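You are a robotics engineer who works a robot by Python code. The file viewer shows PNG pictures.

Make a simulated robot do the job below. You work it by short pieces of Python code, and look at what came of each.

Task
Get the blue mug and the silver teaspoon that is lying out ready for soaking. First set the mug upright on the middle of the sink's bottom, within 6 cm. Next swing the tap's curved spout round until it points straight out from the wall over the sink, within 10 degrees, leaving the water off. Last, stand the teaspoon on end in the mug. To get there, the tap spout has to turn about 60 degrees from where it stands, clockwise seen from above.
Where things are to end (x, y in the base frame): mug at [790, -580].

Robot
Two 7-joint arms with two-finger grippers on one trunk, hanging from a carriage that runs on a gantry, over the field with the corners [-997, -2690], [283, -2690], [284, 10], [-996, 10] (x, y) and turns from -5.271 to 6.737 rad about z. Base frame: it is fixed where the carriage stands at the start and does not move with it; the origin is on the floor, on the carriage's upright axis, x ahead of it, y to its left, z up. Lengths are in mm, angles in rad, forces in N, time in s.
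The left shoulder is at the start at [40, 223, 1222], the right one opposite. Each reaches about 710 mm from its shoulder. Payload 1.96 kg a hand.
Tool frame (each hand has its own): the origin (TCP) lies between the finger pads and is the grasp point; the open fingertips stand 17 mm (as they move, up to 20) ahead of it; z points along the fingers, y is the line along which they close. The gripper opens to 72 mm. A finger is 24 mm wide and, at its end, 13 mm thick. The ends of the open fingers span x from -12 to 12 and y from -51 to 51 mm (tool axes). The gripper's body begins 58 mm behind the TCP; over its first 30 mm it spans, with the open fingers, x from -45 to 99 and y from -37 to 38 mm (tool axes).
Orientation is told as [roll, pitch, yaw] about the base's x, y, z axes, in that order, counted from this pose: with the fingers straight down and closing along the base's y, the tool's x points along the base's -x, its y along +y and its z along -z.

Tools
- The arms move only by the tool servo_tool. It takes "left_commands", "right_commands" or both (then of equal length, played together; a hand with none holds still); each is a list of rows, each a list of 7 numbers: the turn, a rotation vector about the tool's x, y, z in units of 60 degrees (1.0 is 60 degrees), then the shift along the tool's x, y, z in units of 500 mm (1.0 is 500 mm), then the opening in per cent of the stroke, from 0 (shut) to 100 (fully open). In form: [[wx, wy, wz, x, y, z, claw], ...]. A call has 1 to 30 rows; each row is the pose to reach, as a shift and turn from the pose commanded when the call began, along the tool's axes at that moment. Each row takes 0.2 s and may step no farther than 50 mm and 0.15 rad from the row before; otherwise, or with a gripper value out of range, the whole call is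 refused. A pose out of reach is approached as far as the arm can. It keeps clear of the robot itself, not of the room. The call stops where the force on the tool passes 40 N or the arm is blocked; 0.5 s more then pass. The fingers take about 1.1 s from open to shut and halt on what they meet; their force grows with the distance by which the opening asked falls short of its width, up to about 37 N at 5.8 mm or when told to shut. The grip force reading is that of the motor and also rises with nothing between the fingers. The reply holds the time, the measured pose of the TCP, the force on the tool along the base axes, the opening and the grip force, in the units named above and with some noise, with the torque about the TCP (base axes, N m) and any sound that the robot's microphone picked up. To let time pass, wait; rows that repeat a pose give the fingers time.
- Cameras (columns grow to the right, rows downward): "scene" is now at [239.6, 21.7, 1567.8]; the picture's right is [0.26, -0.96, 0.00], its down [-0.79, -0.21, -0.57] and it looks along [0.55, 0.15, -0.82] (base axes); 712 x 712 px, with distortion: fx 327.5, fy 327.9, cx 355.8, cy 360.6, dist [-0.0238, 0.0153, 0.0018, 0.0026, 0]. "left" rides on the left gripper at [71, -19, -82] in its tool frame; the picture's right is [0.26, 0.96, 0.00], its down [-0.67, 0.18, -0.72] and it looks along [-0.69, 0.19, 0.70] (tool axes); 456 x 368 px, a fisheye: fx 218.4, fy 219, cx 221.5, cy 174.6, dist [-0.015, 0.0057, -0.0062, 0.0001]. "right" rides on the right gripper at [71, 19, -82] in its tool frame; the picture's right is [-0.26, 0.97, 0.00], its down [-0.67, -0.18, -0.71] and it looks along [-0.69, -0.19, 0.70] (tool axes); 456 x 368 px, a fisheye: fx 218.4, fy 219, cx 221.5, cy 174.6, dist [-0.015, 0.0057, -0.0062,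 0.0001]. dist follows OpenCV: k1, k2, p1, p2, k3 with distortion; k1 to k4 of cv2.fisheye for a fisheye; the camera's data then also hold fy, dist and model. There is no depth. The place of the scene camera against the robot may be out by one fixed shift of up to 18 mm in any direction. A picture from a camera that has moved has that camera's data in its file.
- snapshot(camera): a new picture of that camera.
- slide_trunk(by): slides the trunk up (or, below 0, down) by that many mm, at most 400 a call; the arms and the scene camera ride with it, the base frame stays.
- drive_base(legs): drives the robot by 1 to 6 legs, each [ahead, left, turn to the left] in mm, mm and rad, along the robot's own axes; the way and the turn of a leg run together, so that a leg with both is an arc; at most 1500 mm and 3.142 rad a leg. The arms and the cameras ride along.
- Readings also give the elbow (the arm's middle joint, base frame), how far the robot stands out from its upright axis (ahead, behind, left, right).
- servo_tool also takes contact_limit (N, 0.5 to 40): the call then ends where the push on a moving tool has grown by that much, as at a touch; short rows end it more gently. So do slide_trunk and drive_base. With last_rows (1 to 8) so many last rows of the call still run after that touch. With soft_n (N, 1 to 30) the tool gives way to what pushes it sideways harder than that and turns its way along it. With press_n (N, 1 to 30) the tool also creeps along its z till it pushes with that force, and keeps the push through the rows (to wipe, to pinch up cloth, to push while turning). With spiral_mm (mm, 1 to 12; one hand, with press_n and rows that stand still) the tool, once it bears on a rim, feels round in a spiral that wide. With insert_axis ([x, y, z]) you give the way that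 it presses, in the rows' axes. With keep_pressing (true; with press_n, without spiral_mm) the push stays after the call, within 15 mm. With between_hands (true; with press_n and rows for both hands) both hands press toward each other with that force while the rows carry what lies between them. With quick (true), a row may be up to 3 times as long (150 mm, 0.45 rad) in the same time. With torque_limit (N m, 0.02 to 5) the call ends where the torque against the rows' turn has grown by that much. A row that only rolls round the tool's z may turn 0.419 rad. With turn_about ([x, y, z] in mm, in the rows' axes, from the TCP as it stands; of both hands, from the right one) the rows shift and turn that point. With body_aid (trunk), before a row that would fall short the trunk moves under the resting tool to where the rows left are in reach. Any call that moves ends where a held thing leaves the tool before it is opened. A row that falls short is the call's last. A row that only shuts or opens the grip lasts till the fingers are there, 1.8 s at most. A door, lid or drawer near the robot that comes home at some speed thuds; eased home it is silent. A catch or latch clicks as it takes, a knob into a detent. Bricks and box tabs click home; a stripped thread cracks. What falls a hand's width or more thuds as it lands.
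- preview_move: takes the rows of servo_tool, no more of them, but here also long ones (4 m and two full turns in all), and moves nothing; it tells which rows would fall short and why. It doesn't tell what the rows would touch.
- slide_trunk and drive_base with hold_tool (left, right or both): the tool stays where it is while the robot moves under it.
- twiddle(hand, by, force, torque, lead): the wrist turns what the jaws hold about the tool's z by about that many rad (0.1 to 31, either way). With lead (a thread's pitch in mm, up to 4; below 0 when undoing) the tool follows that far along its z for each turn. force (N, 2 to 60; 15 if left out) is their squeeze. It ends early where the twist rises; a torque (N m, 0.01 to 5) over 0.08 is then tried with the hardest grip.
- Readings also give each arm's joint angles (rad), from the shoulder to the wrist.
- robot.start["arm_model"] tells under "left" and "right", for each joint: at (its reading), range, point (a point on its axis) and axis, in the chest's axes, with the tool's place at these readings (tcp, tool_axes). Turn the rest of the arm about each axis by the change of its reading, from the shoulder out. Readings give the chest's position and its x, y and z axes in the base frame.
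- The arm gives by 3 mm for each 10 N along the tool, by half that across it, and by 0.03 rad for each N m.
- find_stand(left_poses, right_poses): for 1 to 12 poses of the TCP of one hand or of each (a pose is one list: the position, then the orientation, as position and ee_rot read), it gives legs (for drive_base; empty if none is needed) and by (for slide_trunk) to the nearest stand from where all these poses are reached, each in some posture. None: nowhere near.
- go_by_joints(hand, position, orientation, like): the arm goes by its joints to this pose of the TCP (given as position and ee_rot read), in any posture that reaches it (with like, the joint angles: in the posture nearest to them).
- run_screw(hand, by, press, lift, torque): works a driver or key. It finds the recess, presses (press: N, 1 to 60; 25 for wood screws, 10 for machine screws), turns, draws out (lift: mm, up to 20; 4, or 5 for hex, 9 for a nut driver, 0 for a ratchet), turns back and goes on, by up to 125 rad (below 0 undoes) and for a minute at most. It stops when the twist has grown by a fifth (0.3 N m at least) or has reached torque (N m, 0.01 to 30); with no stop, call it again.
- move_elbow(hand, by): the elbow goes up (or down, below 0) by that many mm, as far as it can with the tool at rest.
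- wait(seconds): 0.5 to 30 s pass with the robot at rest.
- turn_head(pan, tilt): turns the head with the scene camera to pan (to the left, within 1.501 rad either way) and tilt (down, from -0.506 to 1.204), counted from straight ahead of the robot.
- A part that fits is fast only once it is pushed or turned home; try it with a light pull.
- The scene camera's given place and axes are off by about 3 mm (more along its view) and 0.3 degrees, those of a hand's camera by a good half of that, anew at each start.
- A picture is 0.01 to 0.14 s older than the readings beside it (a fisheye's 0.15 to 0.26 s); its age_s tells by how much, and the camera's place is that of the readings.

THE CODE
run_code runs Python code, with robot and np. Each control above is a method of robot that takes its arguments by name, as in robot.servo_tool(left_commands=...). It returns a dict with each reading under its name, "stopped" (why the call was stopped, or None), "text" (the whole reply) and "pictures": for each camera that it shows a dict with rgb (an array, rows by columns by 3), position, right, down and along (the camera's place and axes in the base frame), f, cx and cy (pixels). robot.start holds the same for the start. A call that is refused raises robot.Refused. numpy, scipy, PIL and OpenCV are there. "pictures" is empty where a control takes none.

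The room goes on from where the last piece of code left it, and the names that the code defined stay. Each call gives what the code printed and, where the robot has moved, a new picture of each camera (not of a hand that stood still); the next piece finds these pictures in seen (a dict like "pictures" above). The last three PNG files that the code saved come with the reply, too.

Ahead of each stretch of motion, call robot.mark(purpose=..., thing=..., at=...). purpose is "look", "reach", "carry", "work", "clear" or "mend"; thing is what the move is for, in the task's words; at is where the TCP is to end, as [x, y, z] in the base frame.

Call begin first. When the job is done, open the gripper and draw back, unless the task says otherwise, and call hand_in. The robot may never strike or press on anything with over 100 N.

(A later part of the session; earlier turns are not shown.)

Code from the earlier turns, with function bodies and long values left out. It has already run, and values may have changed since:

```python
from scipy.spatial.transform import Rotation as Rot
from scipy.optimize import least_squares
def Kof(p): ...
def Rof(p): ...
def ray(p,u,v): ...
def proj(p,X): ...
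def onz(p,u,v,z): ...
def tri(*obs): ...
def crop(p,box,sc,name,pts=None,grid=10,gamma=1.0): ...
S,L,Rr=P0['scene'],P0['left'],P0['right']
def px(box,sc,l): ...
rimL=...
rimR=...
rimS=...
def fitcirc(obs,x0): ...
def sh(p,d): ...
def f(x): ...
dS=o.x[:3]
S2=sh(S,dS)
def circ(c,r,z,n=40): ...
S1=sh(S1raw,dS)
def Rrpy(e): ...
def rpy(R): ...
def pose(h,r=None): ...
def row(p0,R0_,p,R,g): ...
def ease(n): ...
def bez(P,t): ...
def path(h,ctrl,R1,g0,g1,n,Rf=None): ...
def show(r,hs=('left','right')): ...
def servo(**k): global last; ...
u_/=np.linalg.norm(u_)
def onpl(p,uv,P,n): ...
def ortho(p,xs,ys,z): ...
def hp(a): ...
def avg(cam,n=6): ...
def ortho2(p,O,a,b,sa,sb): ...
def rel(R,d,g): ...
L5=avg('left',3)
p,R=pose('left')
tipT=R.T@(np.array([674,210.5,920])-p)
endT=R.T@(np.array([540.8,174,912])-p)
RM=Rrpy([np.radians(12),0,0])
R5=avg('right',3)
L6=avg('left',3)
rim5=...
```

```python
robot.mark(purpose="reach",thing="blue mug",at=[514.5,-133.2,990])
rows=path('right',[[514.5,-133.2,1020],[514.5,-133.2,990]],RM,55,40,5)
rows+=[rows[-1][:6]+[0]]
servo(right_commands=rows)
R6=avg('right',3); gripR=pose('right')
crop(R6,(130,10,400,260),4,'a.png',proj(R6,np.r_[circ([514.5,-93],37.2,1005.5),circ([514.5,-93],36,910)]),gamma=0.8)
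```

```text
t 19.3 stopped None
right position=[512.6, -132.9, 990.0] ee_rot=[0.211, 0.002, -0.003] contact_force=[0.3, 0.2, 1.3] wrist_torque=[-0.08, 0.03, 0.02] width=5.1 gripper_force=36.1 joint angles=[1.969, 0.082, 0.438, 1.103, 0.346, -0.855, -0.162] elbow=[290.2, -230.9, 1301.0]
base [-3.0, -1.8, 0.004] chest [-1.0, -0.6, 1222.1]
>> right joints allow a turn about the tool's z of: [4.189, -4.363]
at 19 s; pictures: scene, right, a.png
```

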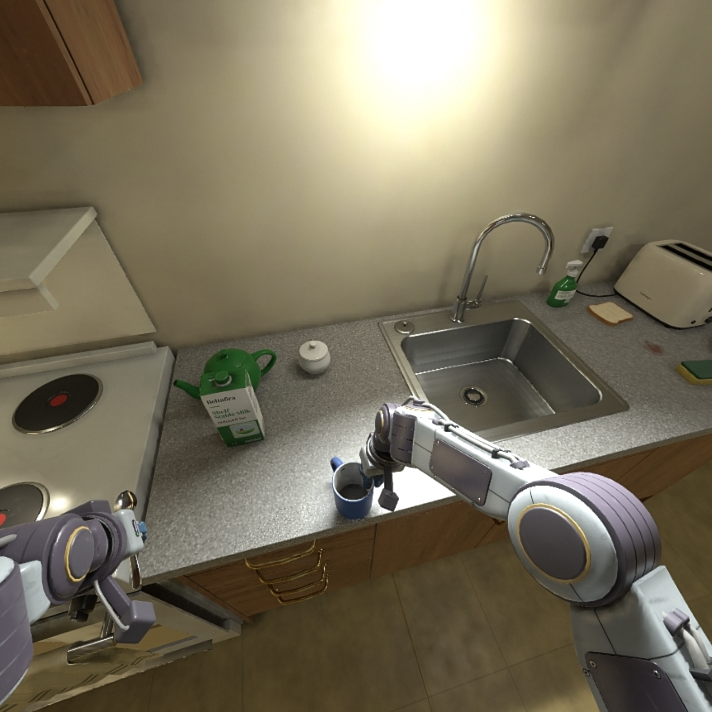

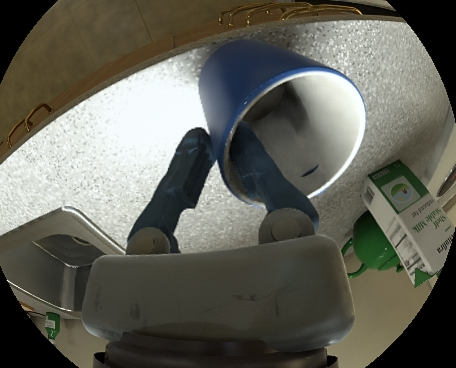

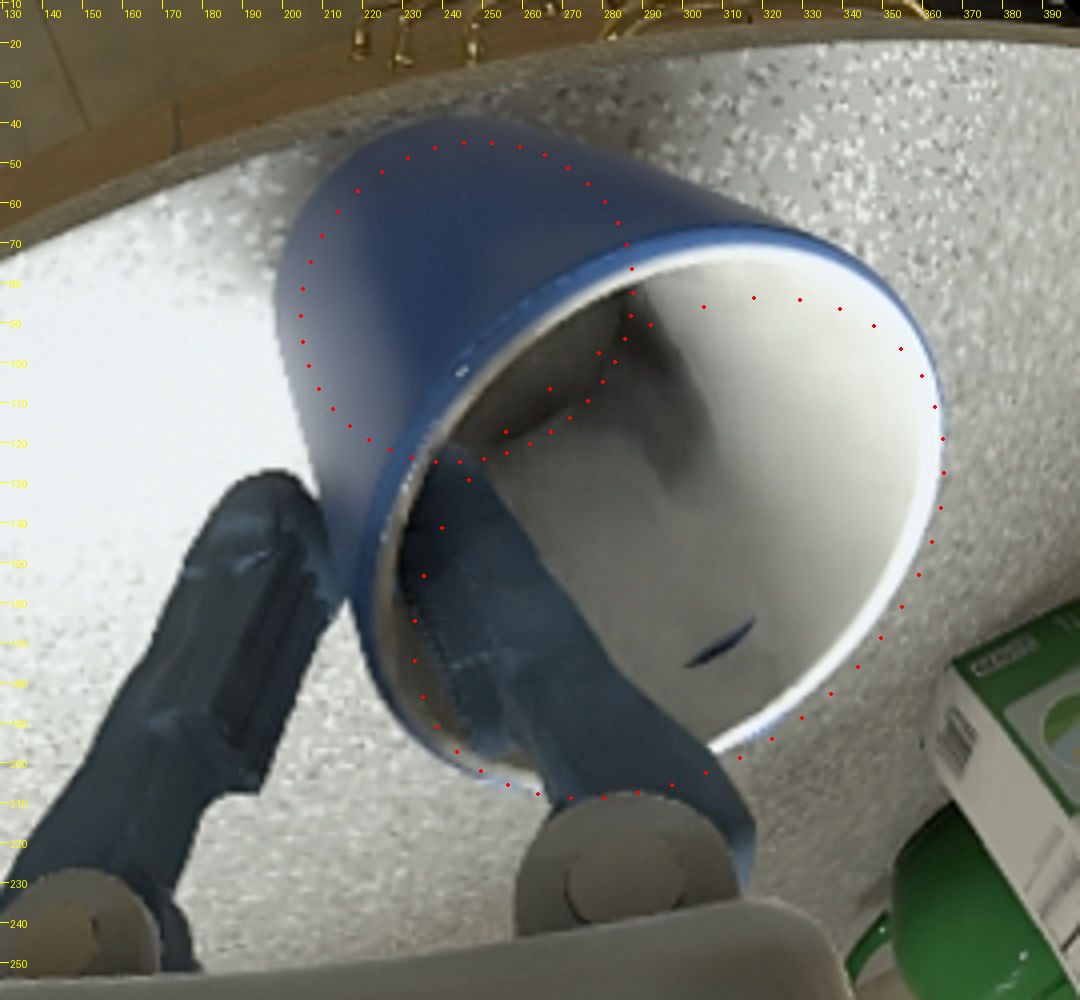

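```python
robot.mark(purpose="carry",thing="blue mug",at=[785,-620,825])
servo(right_commands=path('right',[[513,-133,1070],[500,-105,1130]],RM,0,0,7))
R7=avg('right',3)
crop(R7,(130,10,400,260),4,'a.png',gamma=0.8)
```

```text
t 22.2 stopped None
right position=[500.1, -105.0, 1131.0] ee_rot=[0.206, 0.001, -0.002] contact_force=[-0.1, -0.5, -2.3] wrist_torque=[-0.12, 0.02, 0.01] width=5.1 gripper_force=35.8 joint angles=[2.286, 0.035, 0.483, 1.145, 0.424, -1.11, -0.091] elbow=[254.4, -218.7, 1375.5]
base [-3.0, -1.8, 0.004] chest [-1.0, -0.6, 1222.1]
>> right joints allow a turn about the tool's z of: [3.84, -4.363]
at 22 s; pictures: scene, right, a.png
```

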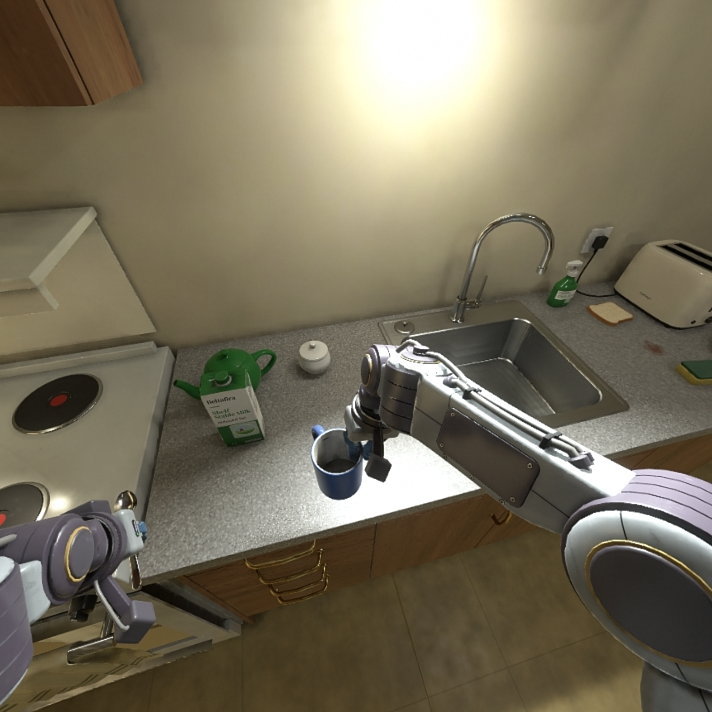

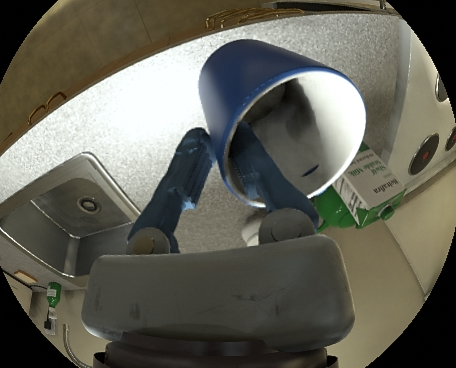

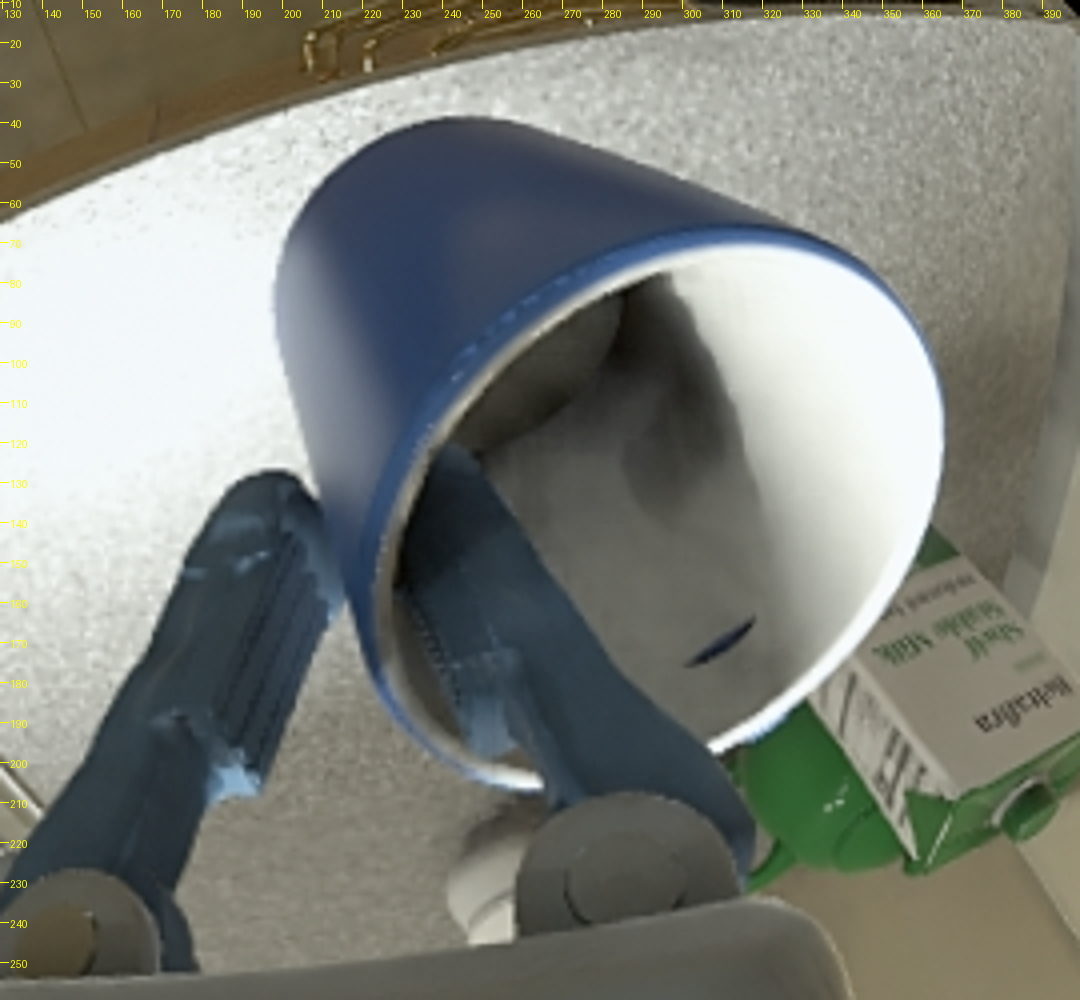

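```python
robot.mark(purpose="carry",thing="blue mug",at=[785,-620,825])
last=robot.drive_base(legs=[[276,-520,0]]); show(last)
S3raw=avg('scene',4);S3=sh(S3raw,dS);R8=avg('right',4);L8=avg('left',4)
print(S3['position'])
```

```text
t 25.6 stopped None
left position=[722.3, -315.0, 1150.3] ee_rot=[-0.001, -0.436, 0.295] contact_force=[0.6, 0.6, -0.4] wrist_torque=[-0.02, 0.05, -0.01] width=6.4 gripper_force=35.9 joint angles=[2.826, 0.005, 0.162, 1.962, 0.262, -0.45, 0.278] elbow=[430.4, -311.1, 1461.3]
right position=[780.3, -637.1, 1129.1] ee_rot=[0.21, -0.001, -0.008] contact_force=[-0.2, 0.6, -2.6] wrist_torque=[-0.11, 0.01, 0.01] width=5.1 gripper_force=35.6 joint angles=[2.286, 0.04, 0.487, 1.15, 0.422, -1.107, -0.091] elbow=[532.1, -748.3, 1375.8]
base [283.7, -530.6, -0.003] chest [280.6, -529.4, 1222.0]
[ 526.3 -564.5 1589.3]
at 26 s; pictures: scene, right, left
```

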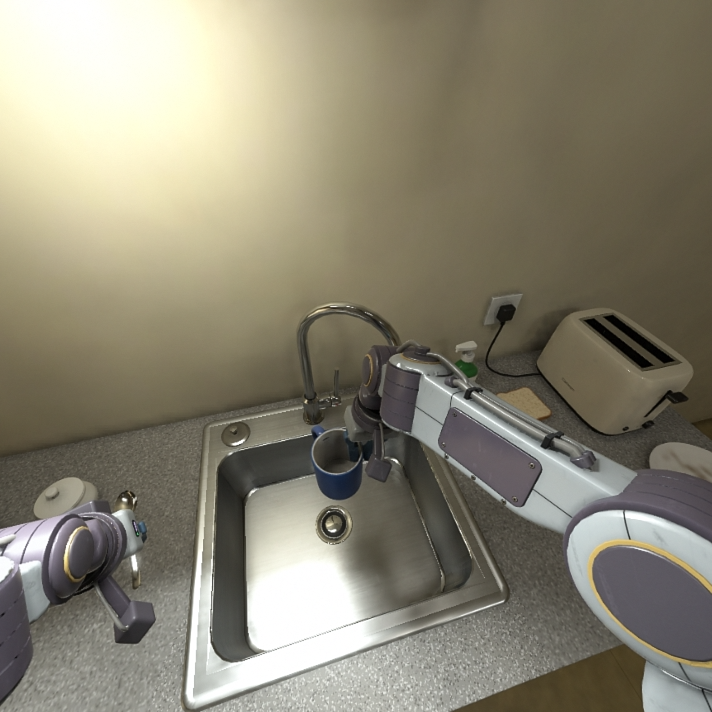

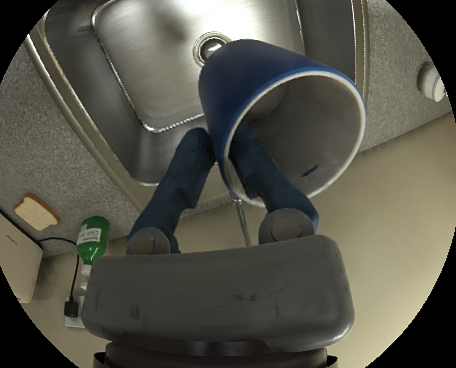

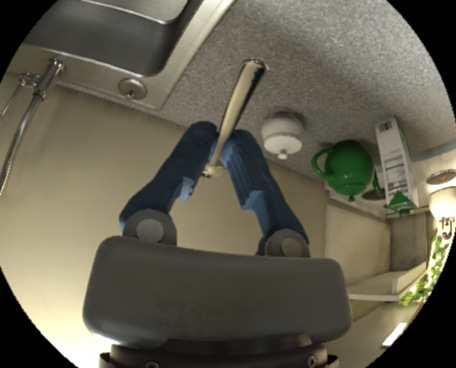

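```python
crop(S3,(300,495,370,560),12,'a.png',grid=5)
crop(R8,(180,15,250,85),12,'b.png',grid=5)
crop(R7,(65,185,115,225),16,'c.png',grid=5)
print(tri((S3,334,525),(S1,473,396.5),(S2,615,413),(R7,89.5,205)))
for z in (740,):
  for uv in[(245,492),(247,650),(443,590),(402,462),(316,525),(352.5,525),(334,505),(334,545)]: print(onz(S3,*uv,z))
```

```text
(array([ 818.7, -583.8,  737. ]), [1.3709050103267404, 1.4966188195108268, 2.0340536975681016, 1.4991705281879812])
[ 954.9 -373.5  740. ]
[ 633.3 -370.4  740. ]
[ 627.  -784.7  740. ]
[ 932.3 -803.9  740. ]
[ 827.3 -541.2  740. ]
[ 805. -628.  740.]
[ 863.6 -594.1  740. ]
[ 772.6 -574.7  740. ]
at 26 s; pictures: a.png, b.png, c.png
```

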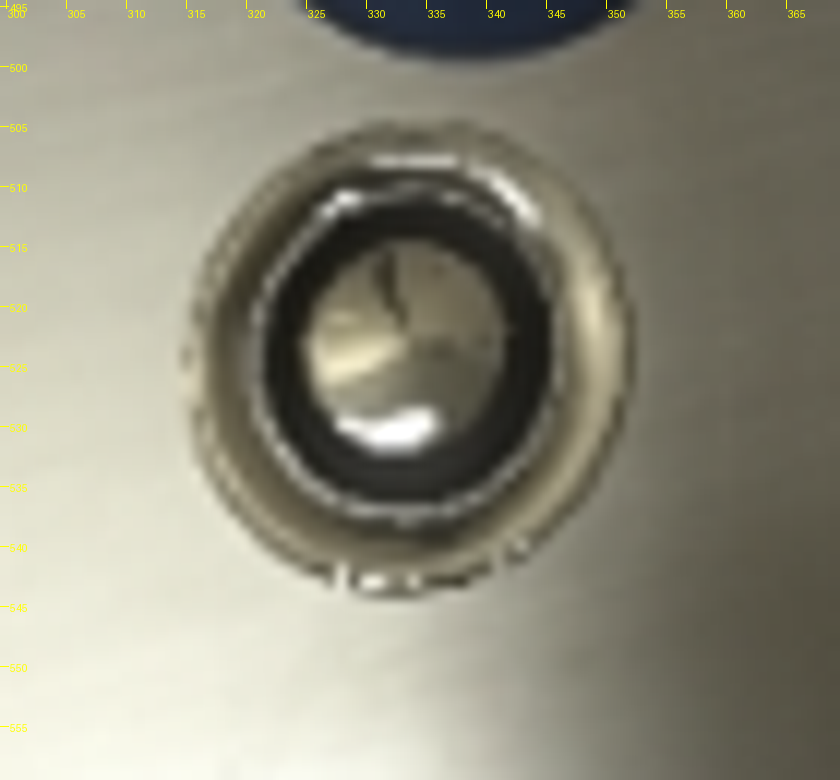

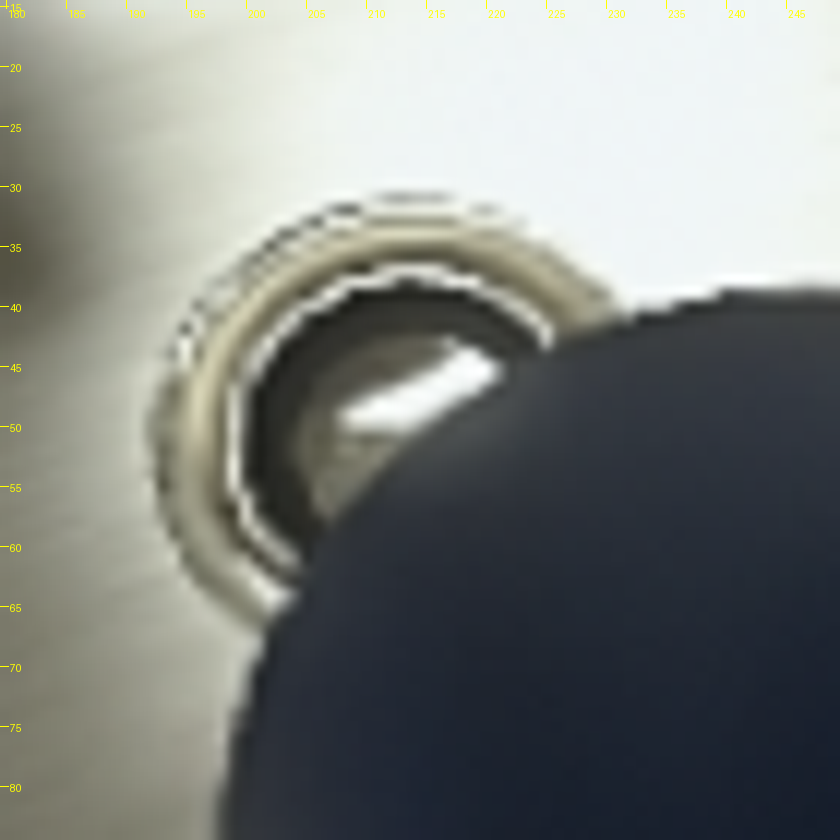

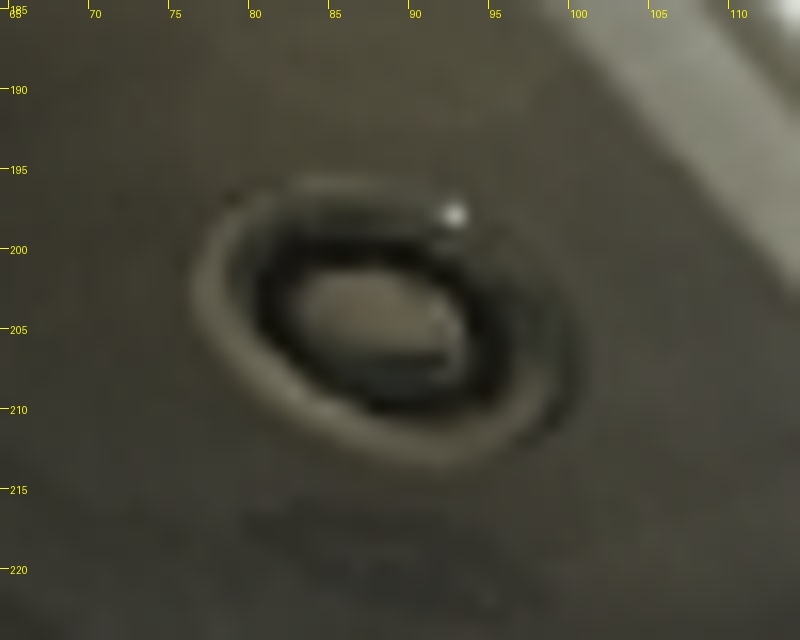

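```python
robot.mark(purpose="carry",thing="blue mug",at=[763,-618,821])
last=robot.slide_trunk(by=-120); show(last,['right'])
rows=path('right',[[765,-620,930],[763,-618,836]],RM,0,0,7)
pv=robot.preview_move(right_commands=rows+[row(*pose('right'),[763,-618,810],RM,0)])['text'];print(pv)
if pv.startswith('every'):
    servo(right_commands=rows)
    if not last['stopped']:
        p,R=pose('right')
        servo(right_commands=[rel(R,[0,0,-d],0) for d in np.arange(3,28,2.)],contact_limit=3)
R9=avg('right',3)
crop(R9,(130,10,400,260),4,'a.png',gamma=0.8)
```

```text
t 27.8 stopped None
right position=[780.0, -636.6, 1011.7] ee_rot=[0.21, -0.001, -0.008] contact_force=[-0.1, 0.2, -3.2] wrist_torque=[-0.13, 0.02, 0.03] width=5.1 gripper_force=35.4 joint angles=[2.288, 0.04, 0.483, 1.152, 0.414, -1.107, -0.084] elbow=[531.2, -752.8, 1251.8]
base [283.8, -530.9, -0.003] chest [281.1, -528.9, 1102.2]
every row is in reach
t 29.7 stopped None
right position=[765.6, -617.8, 835.1] ee_rot=[0.211, 0.001, -0.003] contact_force=[0.3, 0.4, -2.9] wrist_torque=[-0.17, 0.02, 0.0] width=5.1 gripper_force=35.7 joint angles=[1.941, 0.017, 0.483, 1.227, 0.326, -0.695, -0.058] elbow=[571.4, -744.8, 1175.7]
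base [283.8, -530.9, -0.003] chest [281.1, -528.9, 1102.2]
>> right joints allow a turn about the tool's z of: [4.014, -3.84]
t 32.1 stopped stopped in row 10 (right hand): the force on the tool changed by as much as was asked; the commanded pose now lies on the row's line, as far along as the tool got
right position=[764.3, -618.8, 820.0] ee_rot=[0.212, -0.001, -0.003] contact_force=[-0.1, 0.2, -2.7] wrist_torque=[-0.15, 0.01, 0.01] width=5.1 gripper_force=35.3 joint angles=[1.899, 0.014, 0.475, 1.208, 0.312, -0.674, -0.063] elbow=[575.6, -743.7, 1161.2]
base [283.8, -530.9, -0.003] chest [281.2, -528.9, 1102.1]
>> right joints allow a turn about the tool's z of: [4.014, -3.84]
>> stopped in row 10 (right hand): the force on the tool changed by as much as was asked; the commanded pose now lies on the row's line, as far along as the tool got
at 32 s; pictures: scene, right, left, a.png
```

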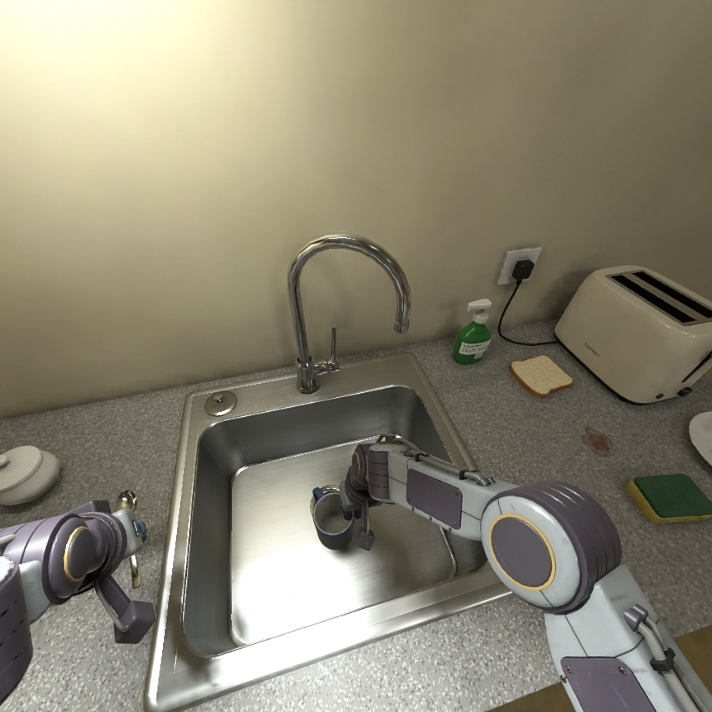

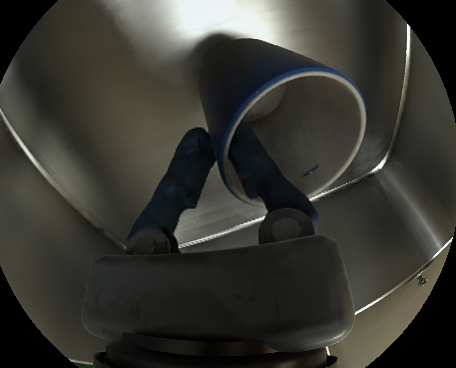

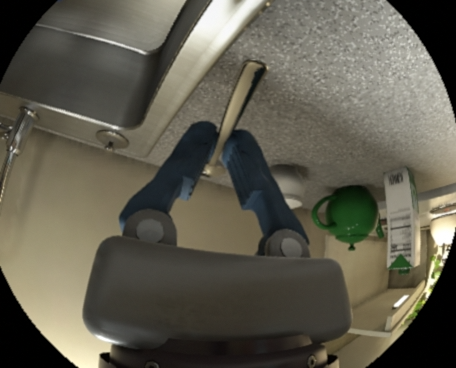

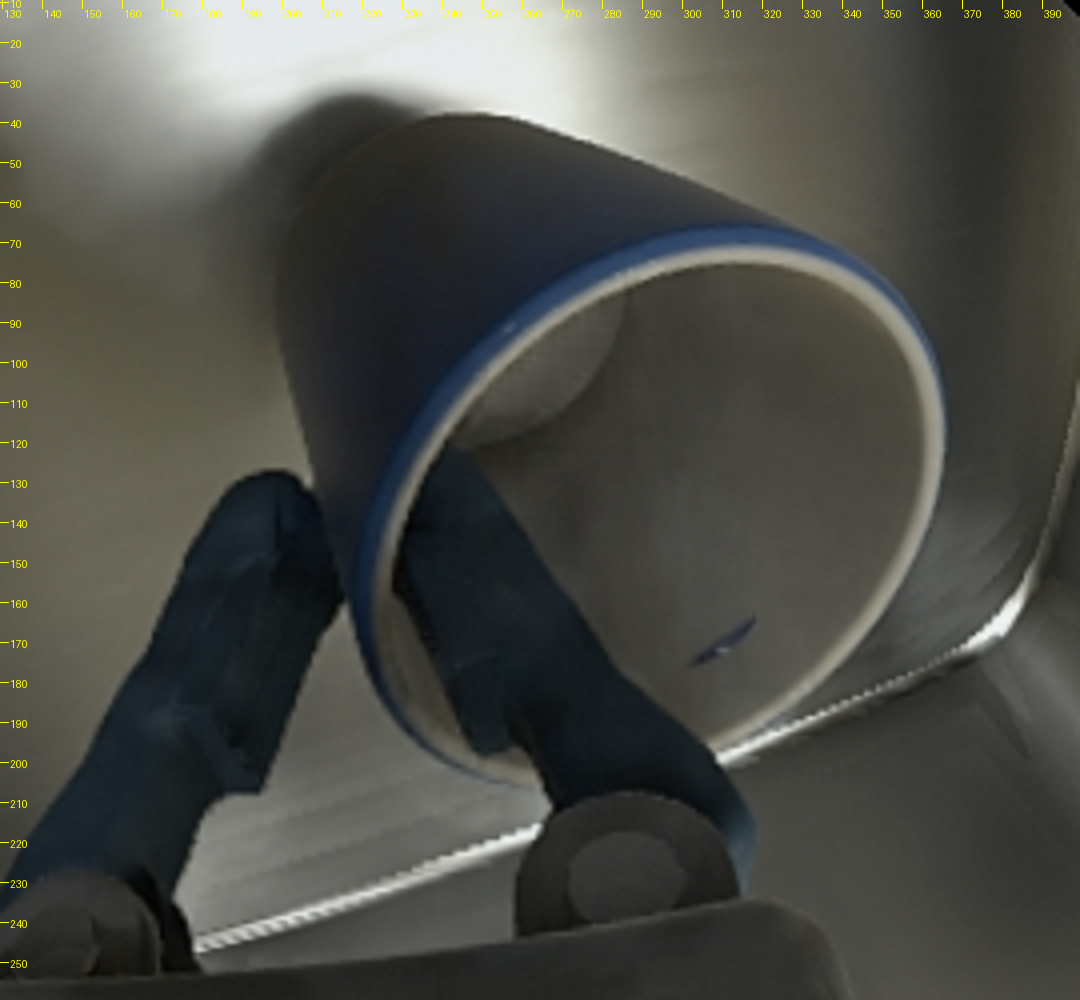

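```python
S4raw=avg('scene',4);S4=sh(S4raw,dS);L9=avg('left',3)
crop(S4,(270,220,430,405),6,'a.png')
crop(S1,(440,200,570,330),8,'b.png')
crop(L8,(0,40,90,200),7,'c.png')
```

```text
at 32 s; pictures: a.png, b.png, c.png
```

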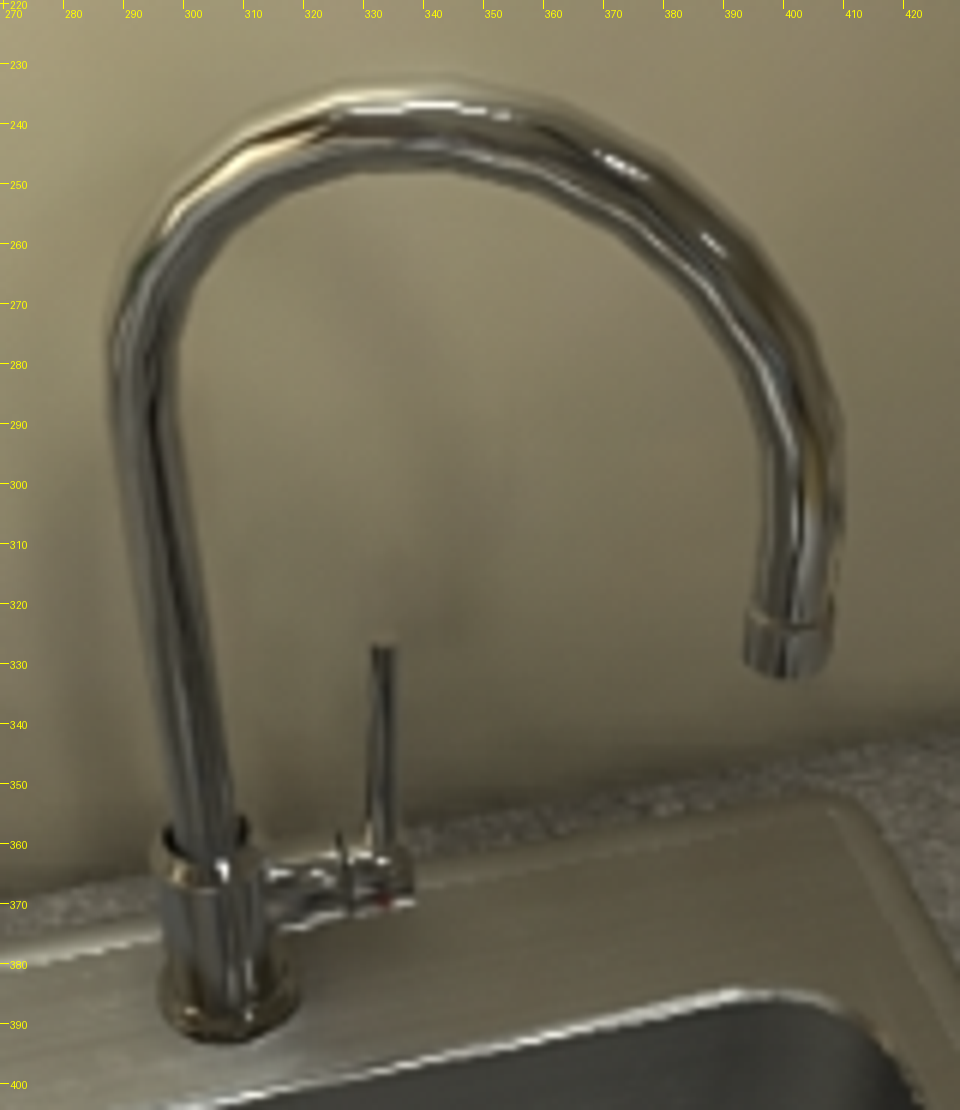

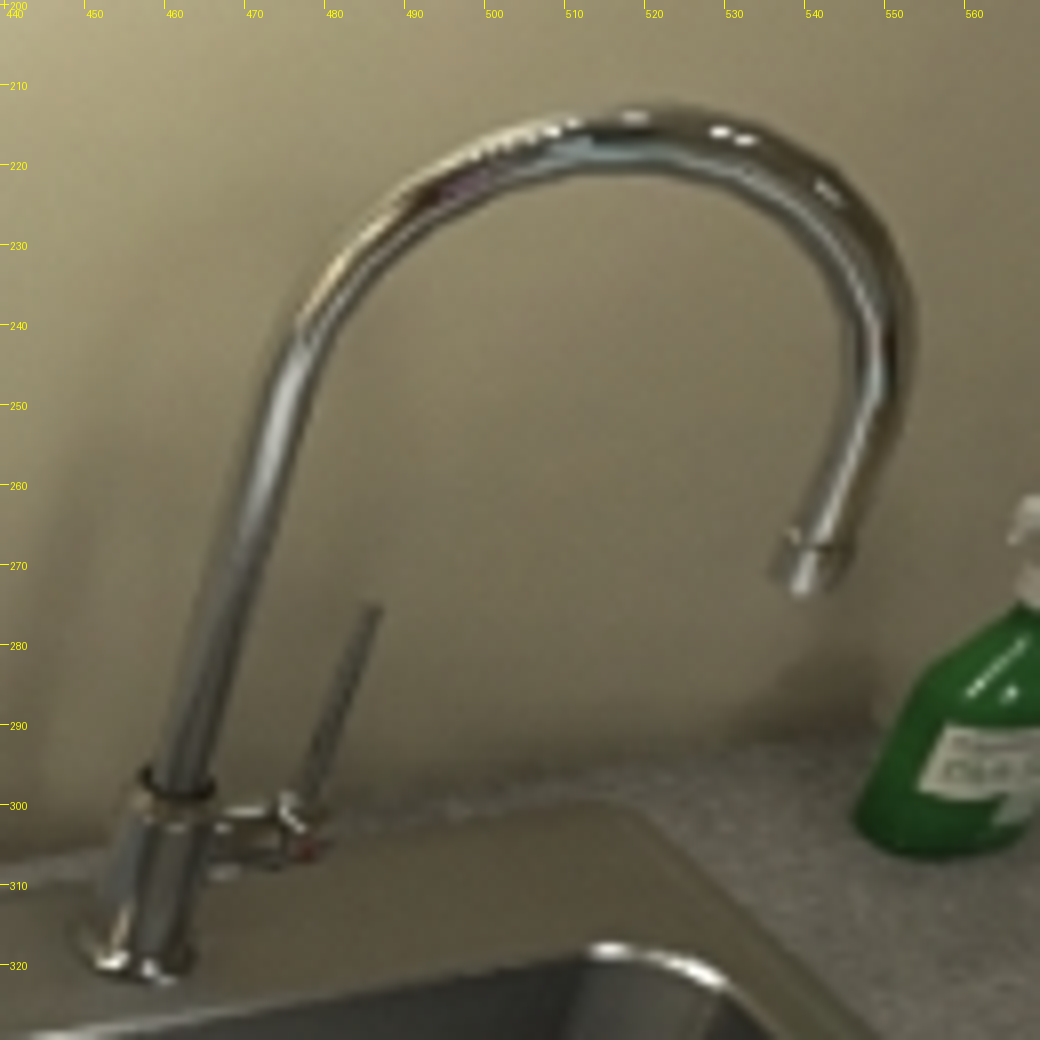

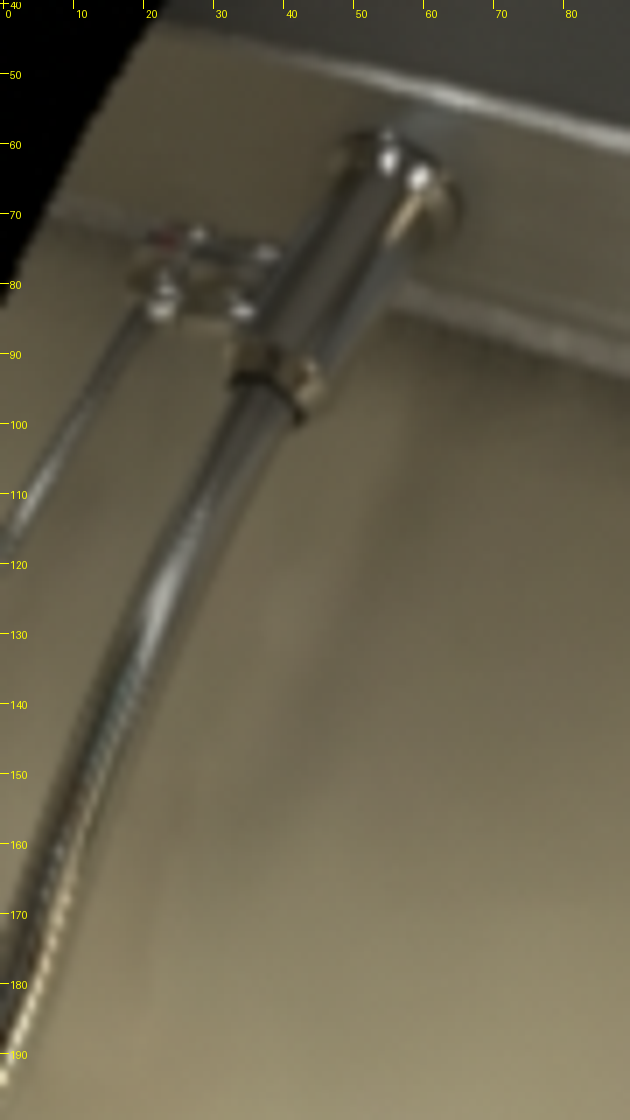

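```python
c4=px((270,220),6,[(203,820),(185,680),(165,540),(145,400),(152,290),(205,207),(280,152),(400,128),(520,148),(630,197),(720,275),(780,360),(803,450),(800,540),(791,610)])
c1=px((440,200),8,[(182,760),(215,640),(252,510),(290,385),(350,275),(440,197),(540,153),(640,140),(740,157),(820,205),(867,275),(880,350),(860,440),(820,530)])
c8=px((0,40),7,[(252,410),(195,520),(145,620),(85,770),(42,910),(15,1010)])
def spout(x,n=200):
    ax,ay,th,r,zc=x[:5]; d=np.array([np.cos(th),np.sin(th),0]);A=np.array([ax,ay,0]);Z=np.array([0,0,1.])
    a=np.linspace(0,np.pi,2*n)[:,None]
    return np.r_[A+Z*np.linspace(970,zc,n)[:,None],A+d*r*(1-np.cos(a))+Z*(zc+r*np.sin(a)),A+2*r*d+Z*np.linspace(zc,zc-60,n//2)[:,None]]
def pl_dist(uv,q):
    a=uv[:-1];b=uv[1:];ab=b-a;t=np.clip(((q-a)*ab).sum(1)/((ab*ab).sum(1)+1e-12),0,1);e=a+ab*t[:,None]-q;d=np.linalg.norm(e,axis=1);i=d.argmin()
    return d[i]*np.sign(ab[i,0]*e[i,1]-ab[i,1]*e[i,0]+1e-12)
def fsp(x,obs):
    X=spout(x);r=[]
    for p,l in obs:
        uv=proj(p,X); r+=[pl_dist(uv,np.array(q)) for q in l]
    return r
for obs in([(S4,c4),(S1,c1)],[(S4,c4),(S1,c1),(L8,c8)]):
    o=least_squares(fsp,[1023,-587,np.radians(240),100,1170],args=(obs,),x_scale=[1,1,.01,1,1]);print(o.x,np.degrees(o.x[2]),np.std(o.fun),spout(o.x)[-1])
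SP=o.x
print('nozzle',tri((S4,400.5,329),(S1,539.8,271.5)),'collar',tri((S4,303.7,359),(S1,461.5,297),(L8,37.5,96.5)),'lever top',tri((S4,333.5,326.5),(S1,486.2,275)))
```

```text
[1023.5 -583.7    4.2   95.  1163.7] 240.00957920180096 0.45291179316776525 [ 928.5 -748.2 1103.7]
[1024.1 -583.7    4.2   95.2 1163.3] 239.91249890243623 0.4588755863726733 [ 928.7 -748.4 1103.3]
nozzle (array([ 928.1, -747.6, 1116.5]), [1.560230054693376, 1.5602300546935544]) collar (array([1028.1, -583.6,  989.4]), [0.8754075410586196, 3.916333100546219, 3.322586653502591]) lever top (array([1025.1, -649.5, 1065.2]), [0.5744552763051849, 0.5744552763054614])
at 32 s; pictures: none, as the robot has not moved
```

```python
AX=np.array([1024,-583.7,0]);RS=190.3
def noz(th,z=1150): return AX+[RS*np.cos(np.radians(th)),RS*np.sin(np.radians(th)),z]
def Rd(r,p,y): return Rrpy(np.radians([r,p,y]))
p0,Ra=pose('right')
for pit in(-55,-65,-80,-90):
  for y0,y1 in((35,-5),(30,-30),(45,-15),(20,0)):
    Rg=Rd(0,pit,y0)
    rows=[row(p0,Ra,p0+[0,0,60],Ra,50),row(p0,Ra,noz(240)-70*Rg[:,2],Rg,70),row(p0,Ra,noz(240),Rg,70)]
    for t in np.linspace(0,1,7)[1:]: rows.append(row(p0,Ra,noz(240-60*t),Rd(0,pit,y0+(y1-y0)*t),30))
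    print(pit,y0,y1,robot.preview_move(right_commands=rows)['text'][:250])
AM=robot.start['arm_model']
def fk(h,q,chest):
    m=AM[h];Rm=np.eye(3);t=np.zeros(3);P=[]
    for i in range(7):
        a=np.array(m['axis'][i]);pt=np.array(m['point'][i]);Ri=Rot.from_rotvec(a*(q[i]-m['at'][i])).as_matrix()
        P.append(Rm@pt+t+chest); t=Rm@(pt-Ri@pt)+t;Rm=Rm@Ri
    return Rm@np.array(m['tcp'])+t+chest,Rm@np.array(m['tool_axes']).T,P
def ik(h,p,R,q0,chest):
    rg=np.array(AM[h]['range'])
    def f(q):
        a,b,_=fk(h,q,chest);return np.r_[a-p,200*Rot.from_matrix(R.T@b).as_rotvec(),1.0*(q-q0)]
    o=least_squares(f,np.clip(q0,rg[:,0]+1e-3,rg[:,1]-1e-3),bounds=(rg[:,0],rg[:,1]));return o.x,np.linalg.norm(o.fun[:6])
ch=np.array(last['chest position'])
for pit,y0,y1 in((-65,35,-5),(-65,40,-20),(-90,35,-5)):
    q=np.array(last['right_joint angles']);Rg=Rd(0,pit,y0);rv=Rot.from_matrix(Ra.T@Rg).as_rotvec();print(pit)
    for t in np.linspace(0,1,6)[1:]:
        q,e=ik('right',p0+(noz(240)-p0)*t,Ra@Rot.from_rotvec(rv*t).as_matrix(),q,ch)
    for t in np.linspace(0,1,5):
        q,e=ik('right',noz(240-60*t),Rd(0,pit,y0+(y1-y0)*t),q,ch);print(np.round(q,2).tolist(),round(e,1),fk('right',q,ch)[2][3])
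```

```text
-55 35 -5 every row is in reach
-55 30 -30 right hand would fall short: row 9 (row 9: joint 2 at its end (1 is at the shoulder); short by 8.0 mm and 0.052 rad; another posture of the arm reaches the last pose; with body_aid the robot looks for a place from which the rows are in reach)
-55 45 -15 right hand would fall short: row 9 (row 9: the arm would meet the robot's body; short by 17.0 mm and 0.087 rad; another posture of the arm reaches the last pose; with body_aid the robot looks for a place from which the rows are in reach)
-55 20 0 every row is in reach
-65 35 -5 every row is in reach
-65 30 -30 every row is in reach
-65 45 -15 every row is in reach
-65 20 0 every row is in reach
-80 35 -5 every row is in reach
-80 30 -30 every row is in reach
-80 45 -15 every row is in reach
-80 20 0 every row is in reach
-90 35 -5 every row is in reach
-90 30 -30 every row is in reach
-90 45 -15 every row is in reach
-90 20 0 every row is in reach
-65
[2.23, 0.44, 0.46, 0.92, -0.24, -0.56, -0.72] 0.0 [ 527.5 -851.6 1229.1]
[2.5, 0.43, 0.4, 1.4, -0.03, -0.19, -0.65] 0.0 [ 486.6 -849.4 1280.3]
[2.62, 0.31, 0.46, 1.63, 0.21, 0.05, -0.41] 0.0 [ 467.5 -818.3 1309. ]
[2.66, 0.1, 0.57, 1.66, 0.49, 0.12, -0.09] 0.0 [ 462.8 -762.2 1322.4]
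[2.62, -0.16, 0.66, 1.5, 0.75, 0.01, 0.15] 0.0 [ 466.2 -693.5 1312.5]
-65
[2.15, 0.45, 0.53, 0.79, -0.28, -0.69, -0.77] 0.0 [ 536.2 -852.3 1213. ]
[2.49, 0.44, 0.43, 1.4, 0.01, -0.19, -0.67] 0.0 [ 487.  -853.1 1277.8]
[2.62, 0.28, 0.51, 1.63, 0.33, 0.09, -0.34] 0.0 [ 469.2 -810.  1310.4]
[2.63, -0.01, 0.63, 1.59, 0.71, 0.09, 0.06] 0.0 [ 468.2 -733.7 1318.3]
[2.54, -0.35, 0.65, 1.24, 1.02, -0.15, 0.25] 0.0 [ 475.1 -646.4 1286.3]
-90
[2.11, 0.57, 0.49, 1.07, -0.6, -0.12, -0.82] 0.0 [ 528.1 -882.1 1196.2]
[2.35, 0.6, 0.44, 1.56, -0.4, 0.29, -0.91] 0.0 [ 496.7 -888.4 1240.5]
[2.44, 0.52, 0.55, 1.8, -0.09, 0.65, -0.78] 0.0 [ 489.6 -868.9 1265.1]
[2.37, 0.38, 0.87, 1.83, 0.55, 0.9, -0.39] 0.0 [ 509.2 -827.3 1268.3]
[2.25, 0.06, 1.09, 1.59, 1.18, 0.9, 0.05] 0.0 [ 532.7 -741.9 1256.6]
at 32 s; pictures: scene
```

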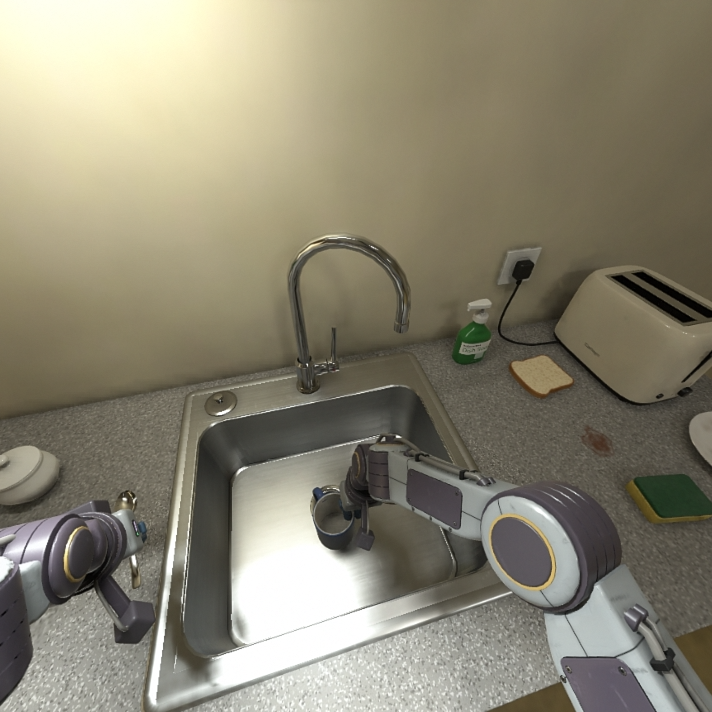

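```python
p0,Ra=pose('right'); Rg=Rd(0,-75,40); pre=noz(240,1153)-55*Rg[:,2]
rv=Rot.from_matrix(Ra.T@Rg).as_rotvec(); p1=p0+[0,0,50]
rows=[row(p0,Ra,p0+[0,0,20],Ra,42),row(p0,Ra,p1,Ra,42)]
n=14
for i in range(1,n+1):
    s_=i/n; t=1-(1-s_)**1.35; tr=0.5*s_+0.5*(3*s_**2-2*s_**3)
    rows.append(row(p0,Ra,bez([p1,[764,-625,1030],noz(240,1135)-130*Rg[:,2],pre],t),Ra@Rot.from_rotvec(rv*tr).as_matrix(),42+33*s_))
A=np.array(rows);print(np.linalg.norm(np.diff(A[:,3:6],axis=0),axis=1)*500,np.linalg.norm(np.diff(A[:,:3],axis=0),axis=1).max()*np.pi/3)
pv=robot.preview_move(right_commands=rows+[row(p0,Ra,noz(240-60*t,1153),Rd(0,-75,40-55*t),30) for t in np.linspace(0,1,7)])['text'];print(pv)
if pv.startswith('every'):
    robot.mark(purpose="clear",thing="blue mug",at=[float(x) for x in p0])
    servo(right_commands=[[0,0,0,0,0,0,42]])
    robot.mark(purpose="reach",thing="tap spout",at=[float(x) for x in noz(240,1153)])
    servo(right_commands=rows)
    R10=avg('right',3);S5=sh(avg('scene',4),dS)
    crop(R10,(110,20,350,260),4,'a.png',proj(R10,spout(SP)[::10]),gamma=0.8)
    crop(S5,(295,470,385,560),10,'b.png',proj(S5,np.r_[circ([762,-582],37.2,835.5),circ([762,-582],36,740)]),gamma=0.8)
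```

```text
[30.  45.6 44.9 44.2 42.8 40.3 36.8 32.5 27.5 22.3 17.2 12.9  9.9  8.2
  5.8] 0.12490487395301014
every row is in reach
t 33.1 stopped None
right position=[764.3, -618.8, 819.9] ee_rot=[0.212, -0.001, -0.003] contact_force=[-0.1, -0.1, -0.3] wrist_torque=[0.0, 0.03, 0.0] width=29.9 gripper_force=0.2 joint angles=[1.899, 0.014, 0.475, 1.208, 0.312, -0.674, -0.063] elbow=[575.6, -743.7, 1161.2]
base [283.8, -530.9, -0.003] chest [281.3, -528.9, 1102.2]
>> right joints allow a turn about the tool's z of: [4.014, -3.84]
t 37.2 stopped None
right position=[888.8, -781.4, 1164.4] ee_rot=[0.015, -1.309, 0.682] contact_force=[0.5, -0.5, -0.4] wrist_torque=[-0.01, -0.01, 0.03] width=55.3 gripper_force=0.1 joint angles=[2.316, 0.672, 0.478, 1.148, -0.374, -0.503, -0.864] elbow=[489.2, -903.5, 1228.7]
base [283.8, -530.9, -0.003] chest [281.3, -529.0, 1102.2]
>> right joints allow a turn about the tool's z of: [5.236, -6.283]
at 37 s; pictures: scene, right, a.png, b.png
```

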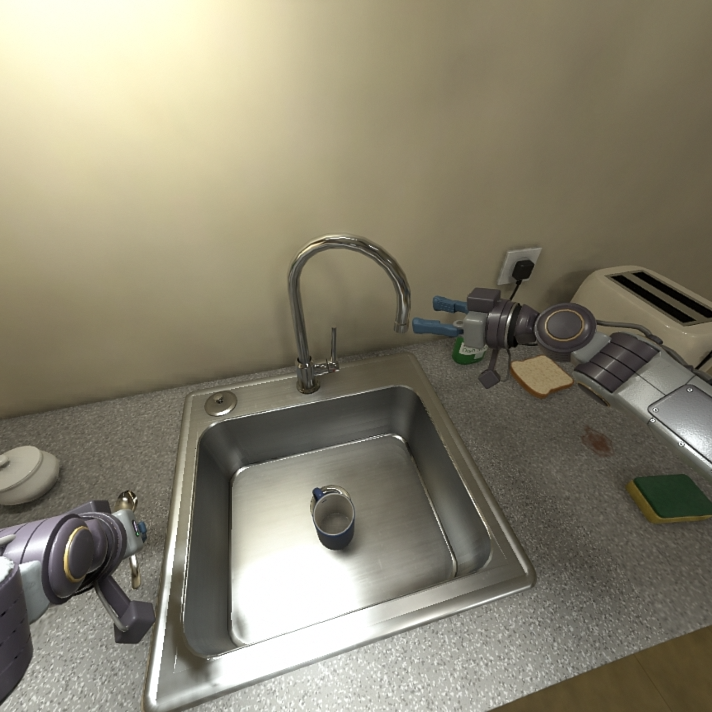

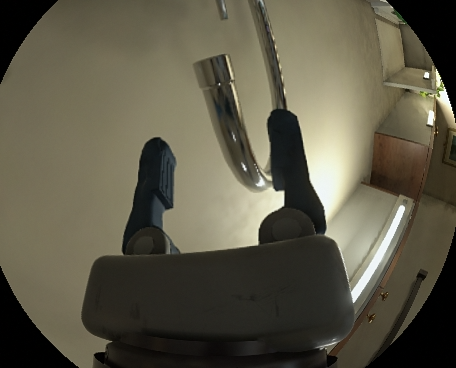

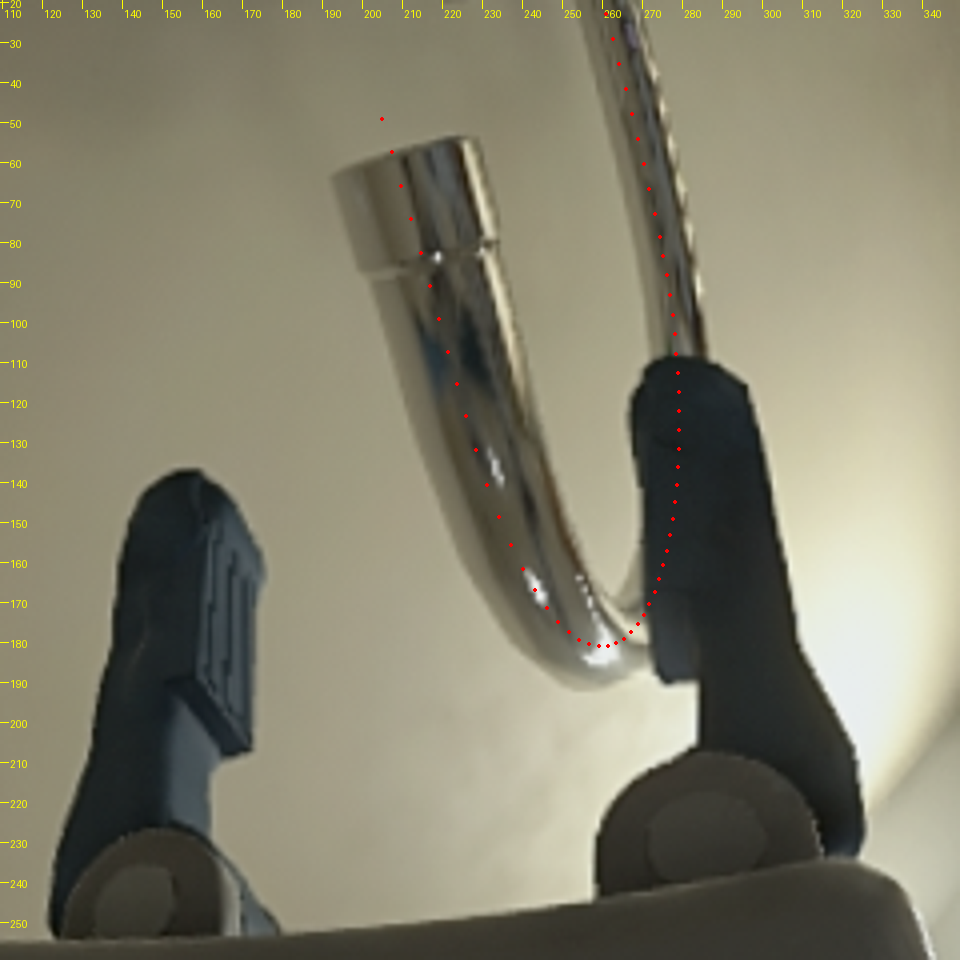

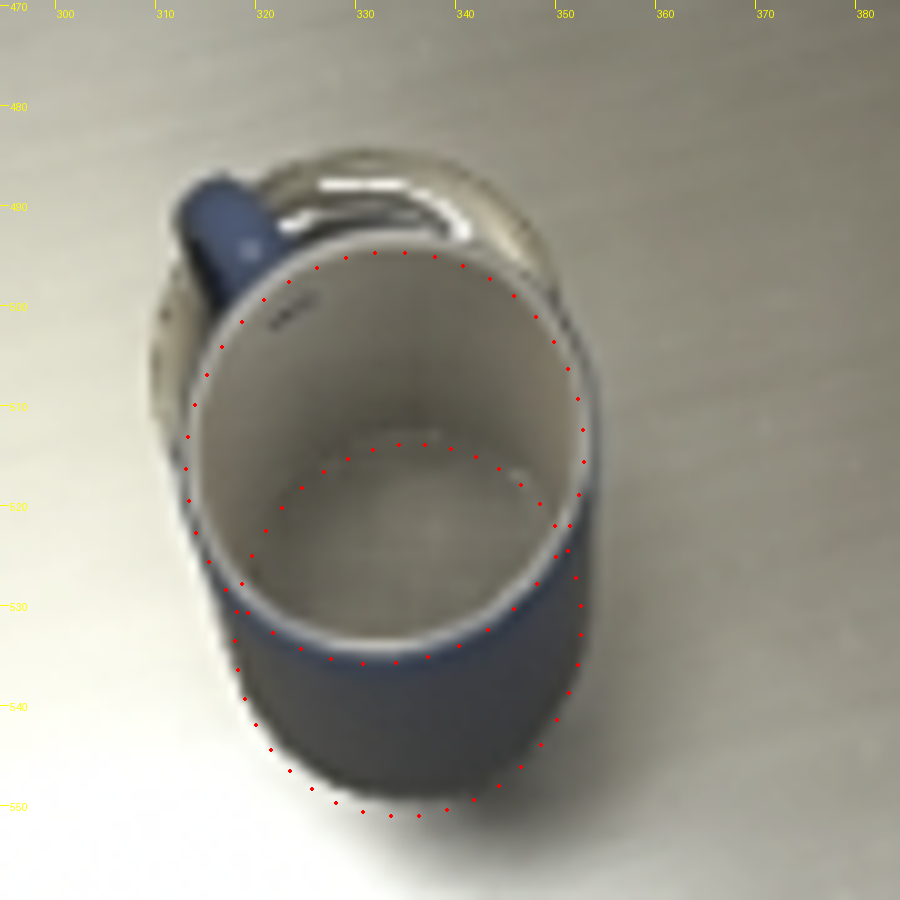

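```python
X,e=tri((R10,211,58),(S4,400.5,329),(S1,539.8,271.5));print(X,e)
o_,d_=ray(R10,211,58); Xh=o_+d_*((X-o_)@d_);print(Xh)
Gs=np.r_[Xh[:2],1153]
robot.mark(purpose="reach",thing="tap spout",at=[float(x) for x in Gs])
rows=path('right',[Gs],Rg,75,60,4); rows.append(rows[-1][:6]+[22])
servo(right_commands=rows)
```

```text
[ 927.6 -747.1 1116.4] [0.8342866022932078, 1.3453378563286476, 1.853311777591524]
[ 927.3 -746.7 1115.8]
t 39.8 stopped None
right position=[926.0, -744.1, 1153.2] ee_rot=[-0.007, -1.309, 0.711] contact_force=[0.1, 2.7, 0.6] wrist_torque=[0.01, -0.05, 0.0] width=16.9 gripper_force=7.3 joint angles=[2.133, 0.524, 0.579, 0.915, -0.379, -0.515, -0.81] elbow=[529.2, -868.1, 1204.8]
base [283.8, -530.9, -0.003] chest [281.4, -528.6, 1102.2]
>> right joints allow a turn about the tool's z of: [5.585, -3.665]
at 40 s; pictures: scene, right
```

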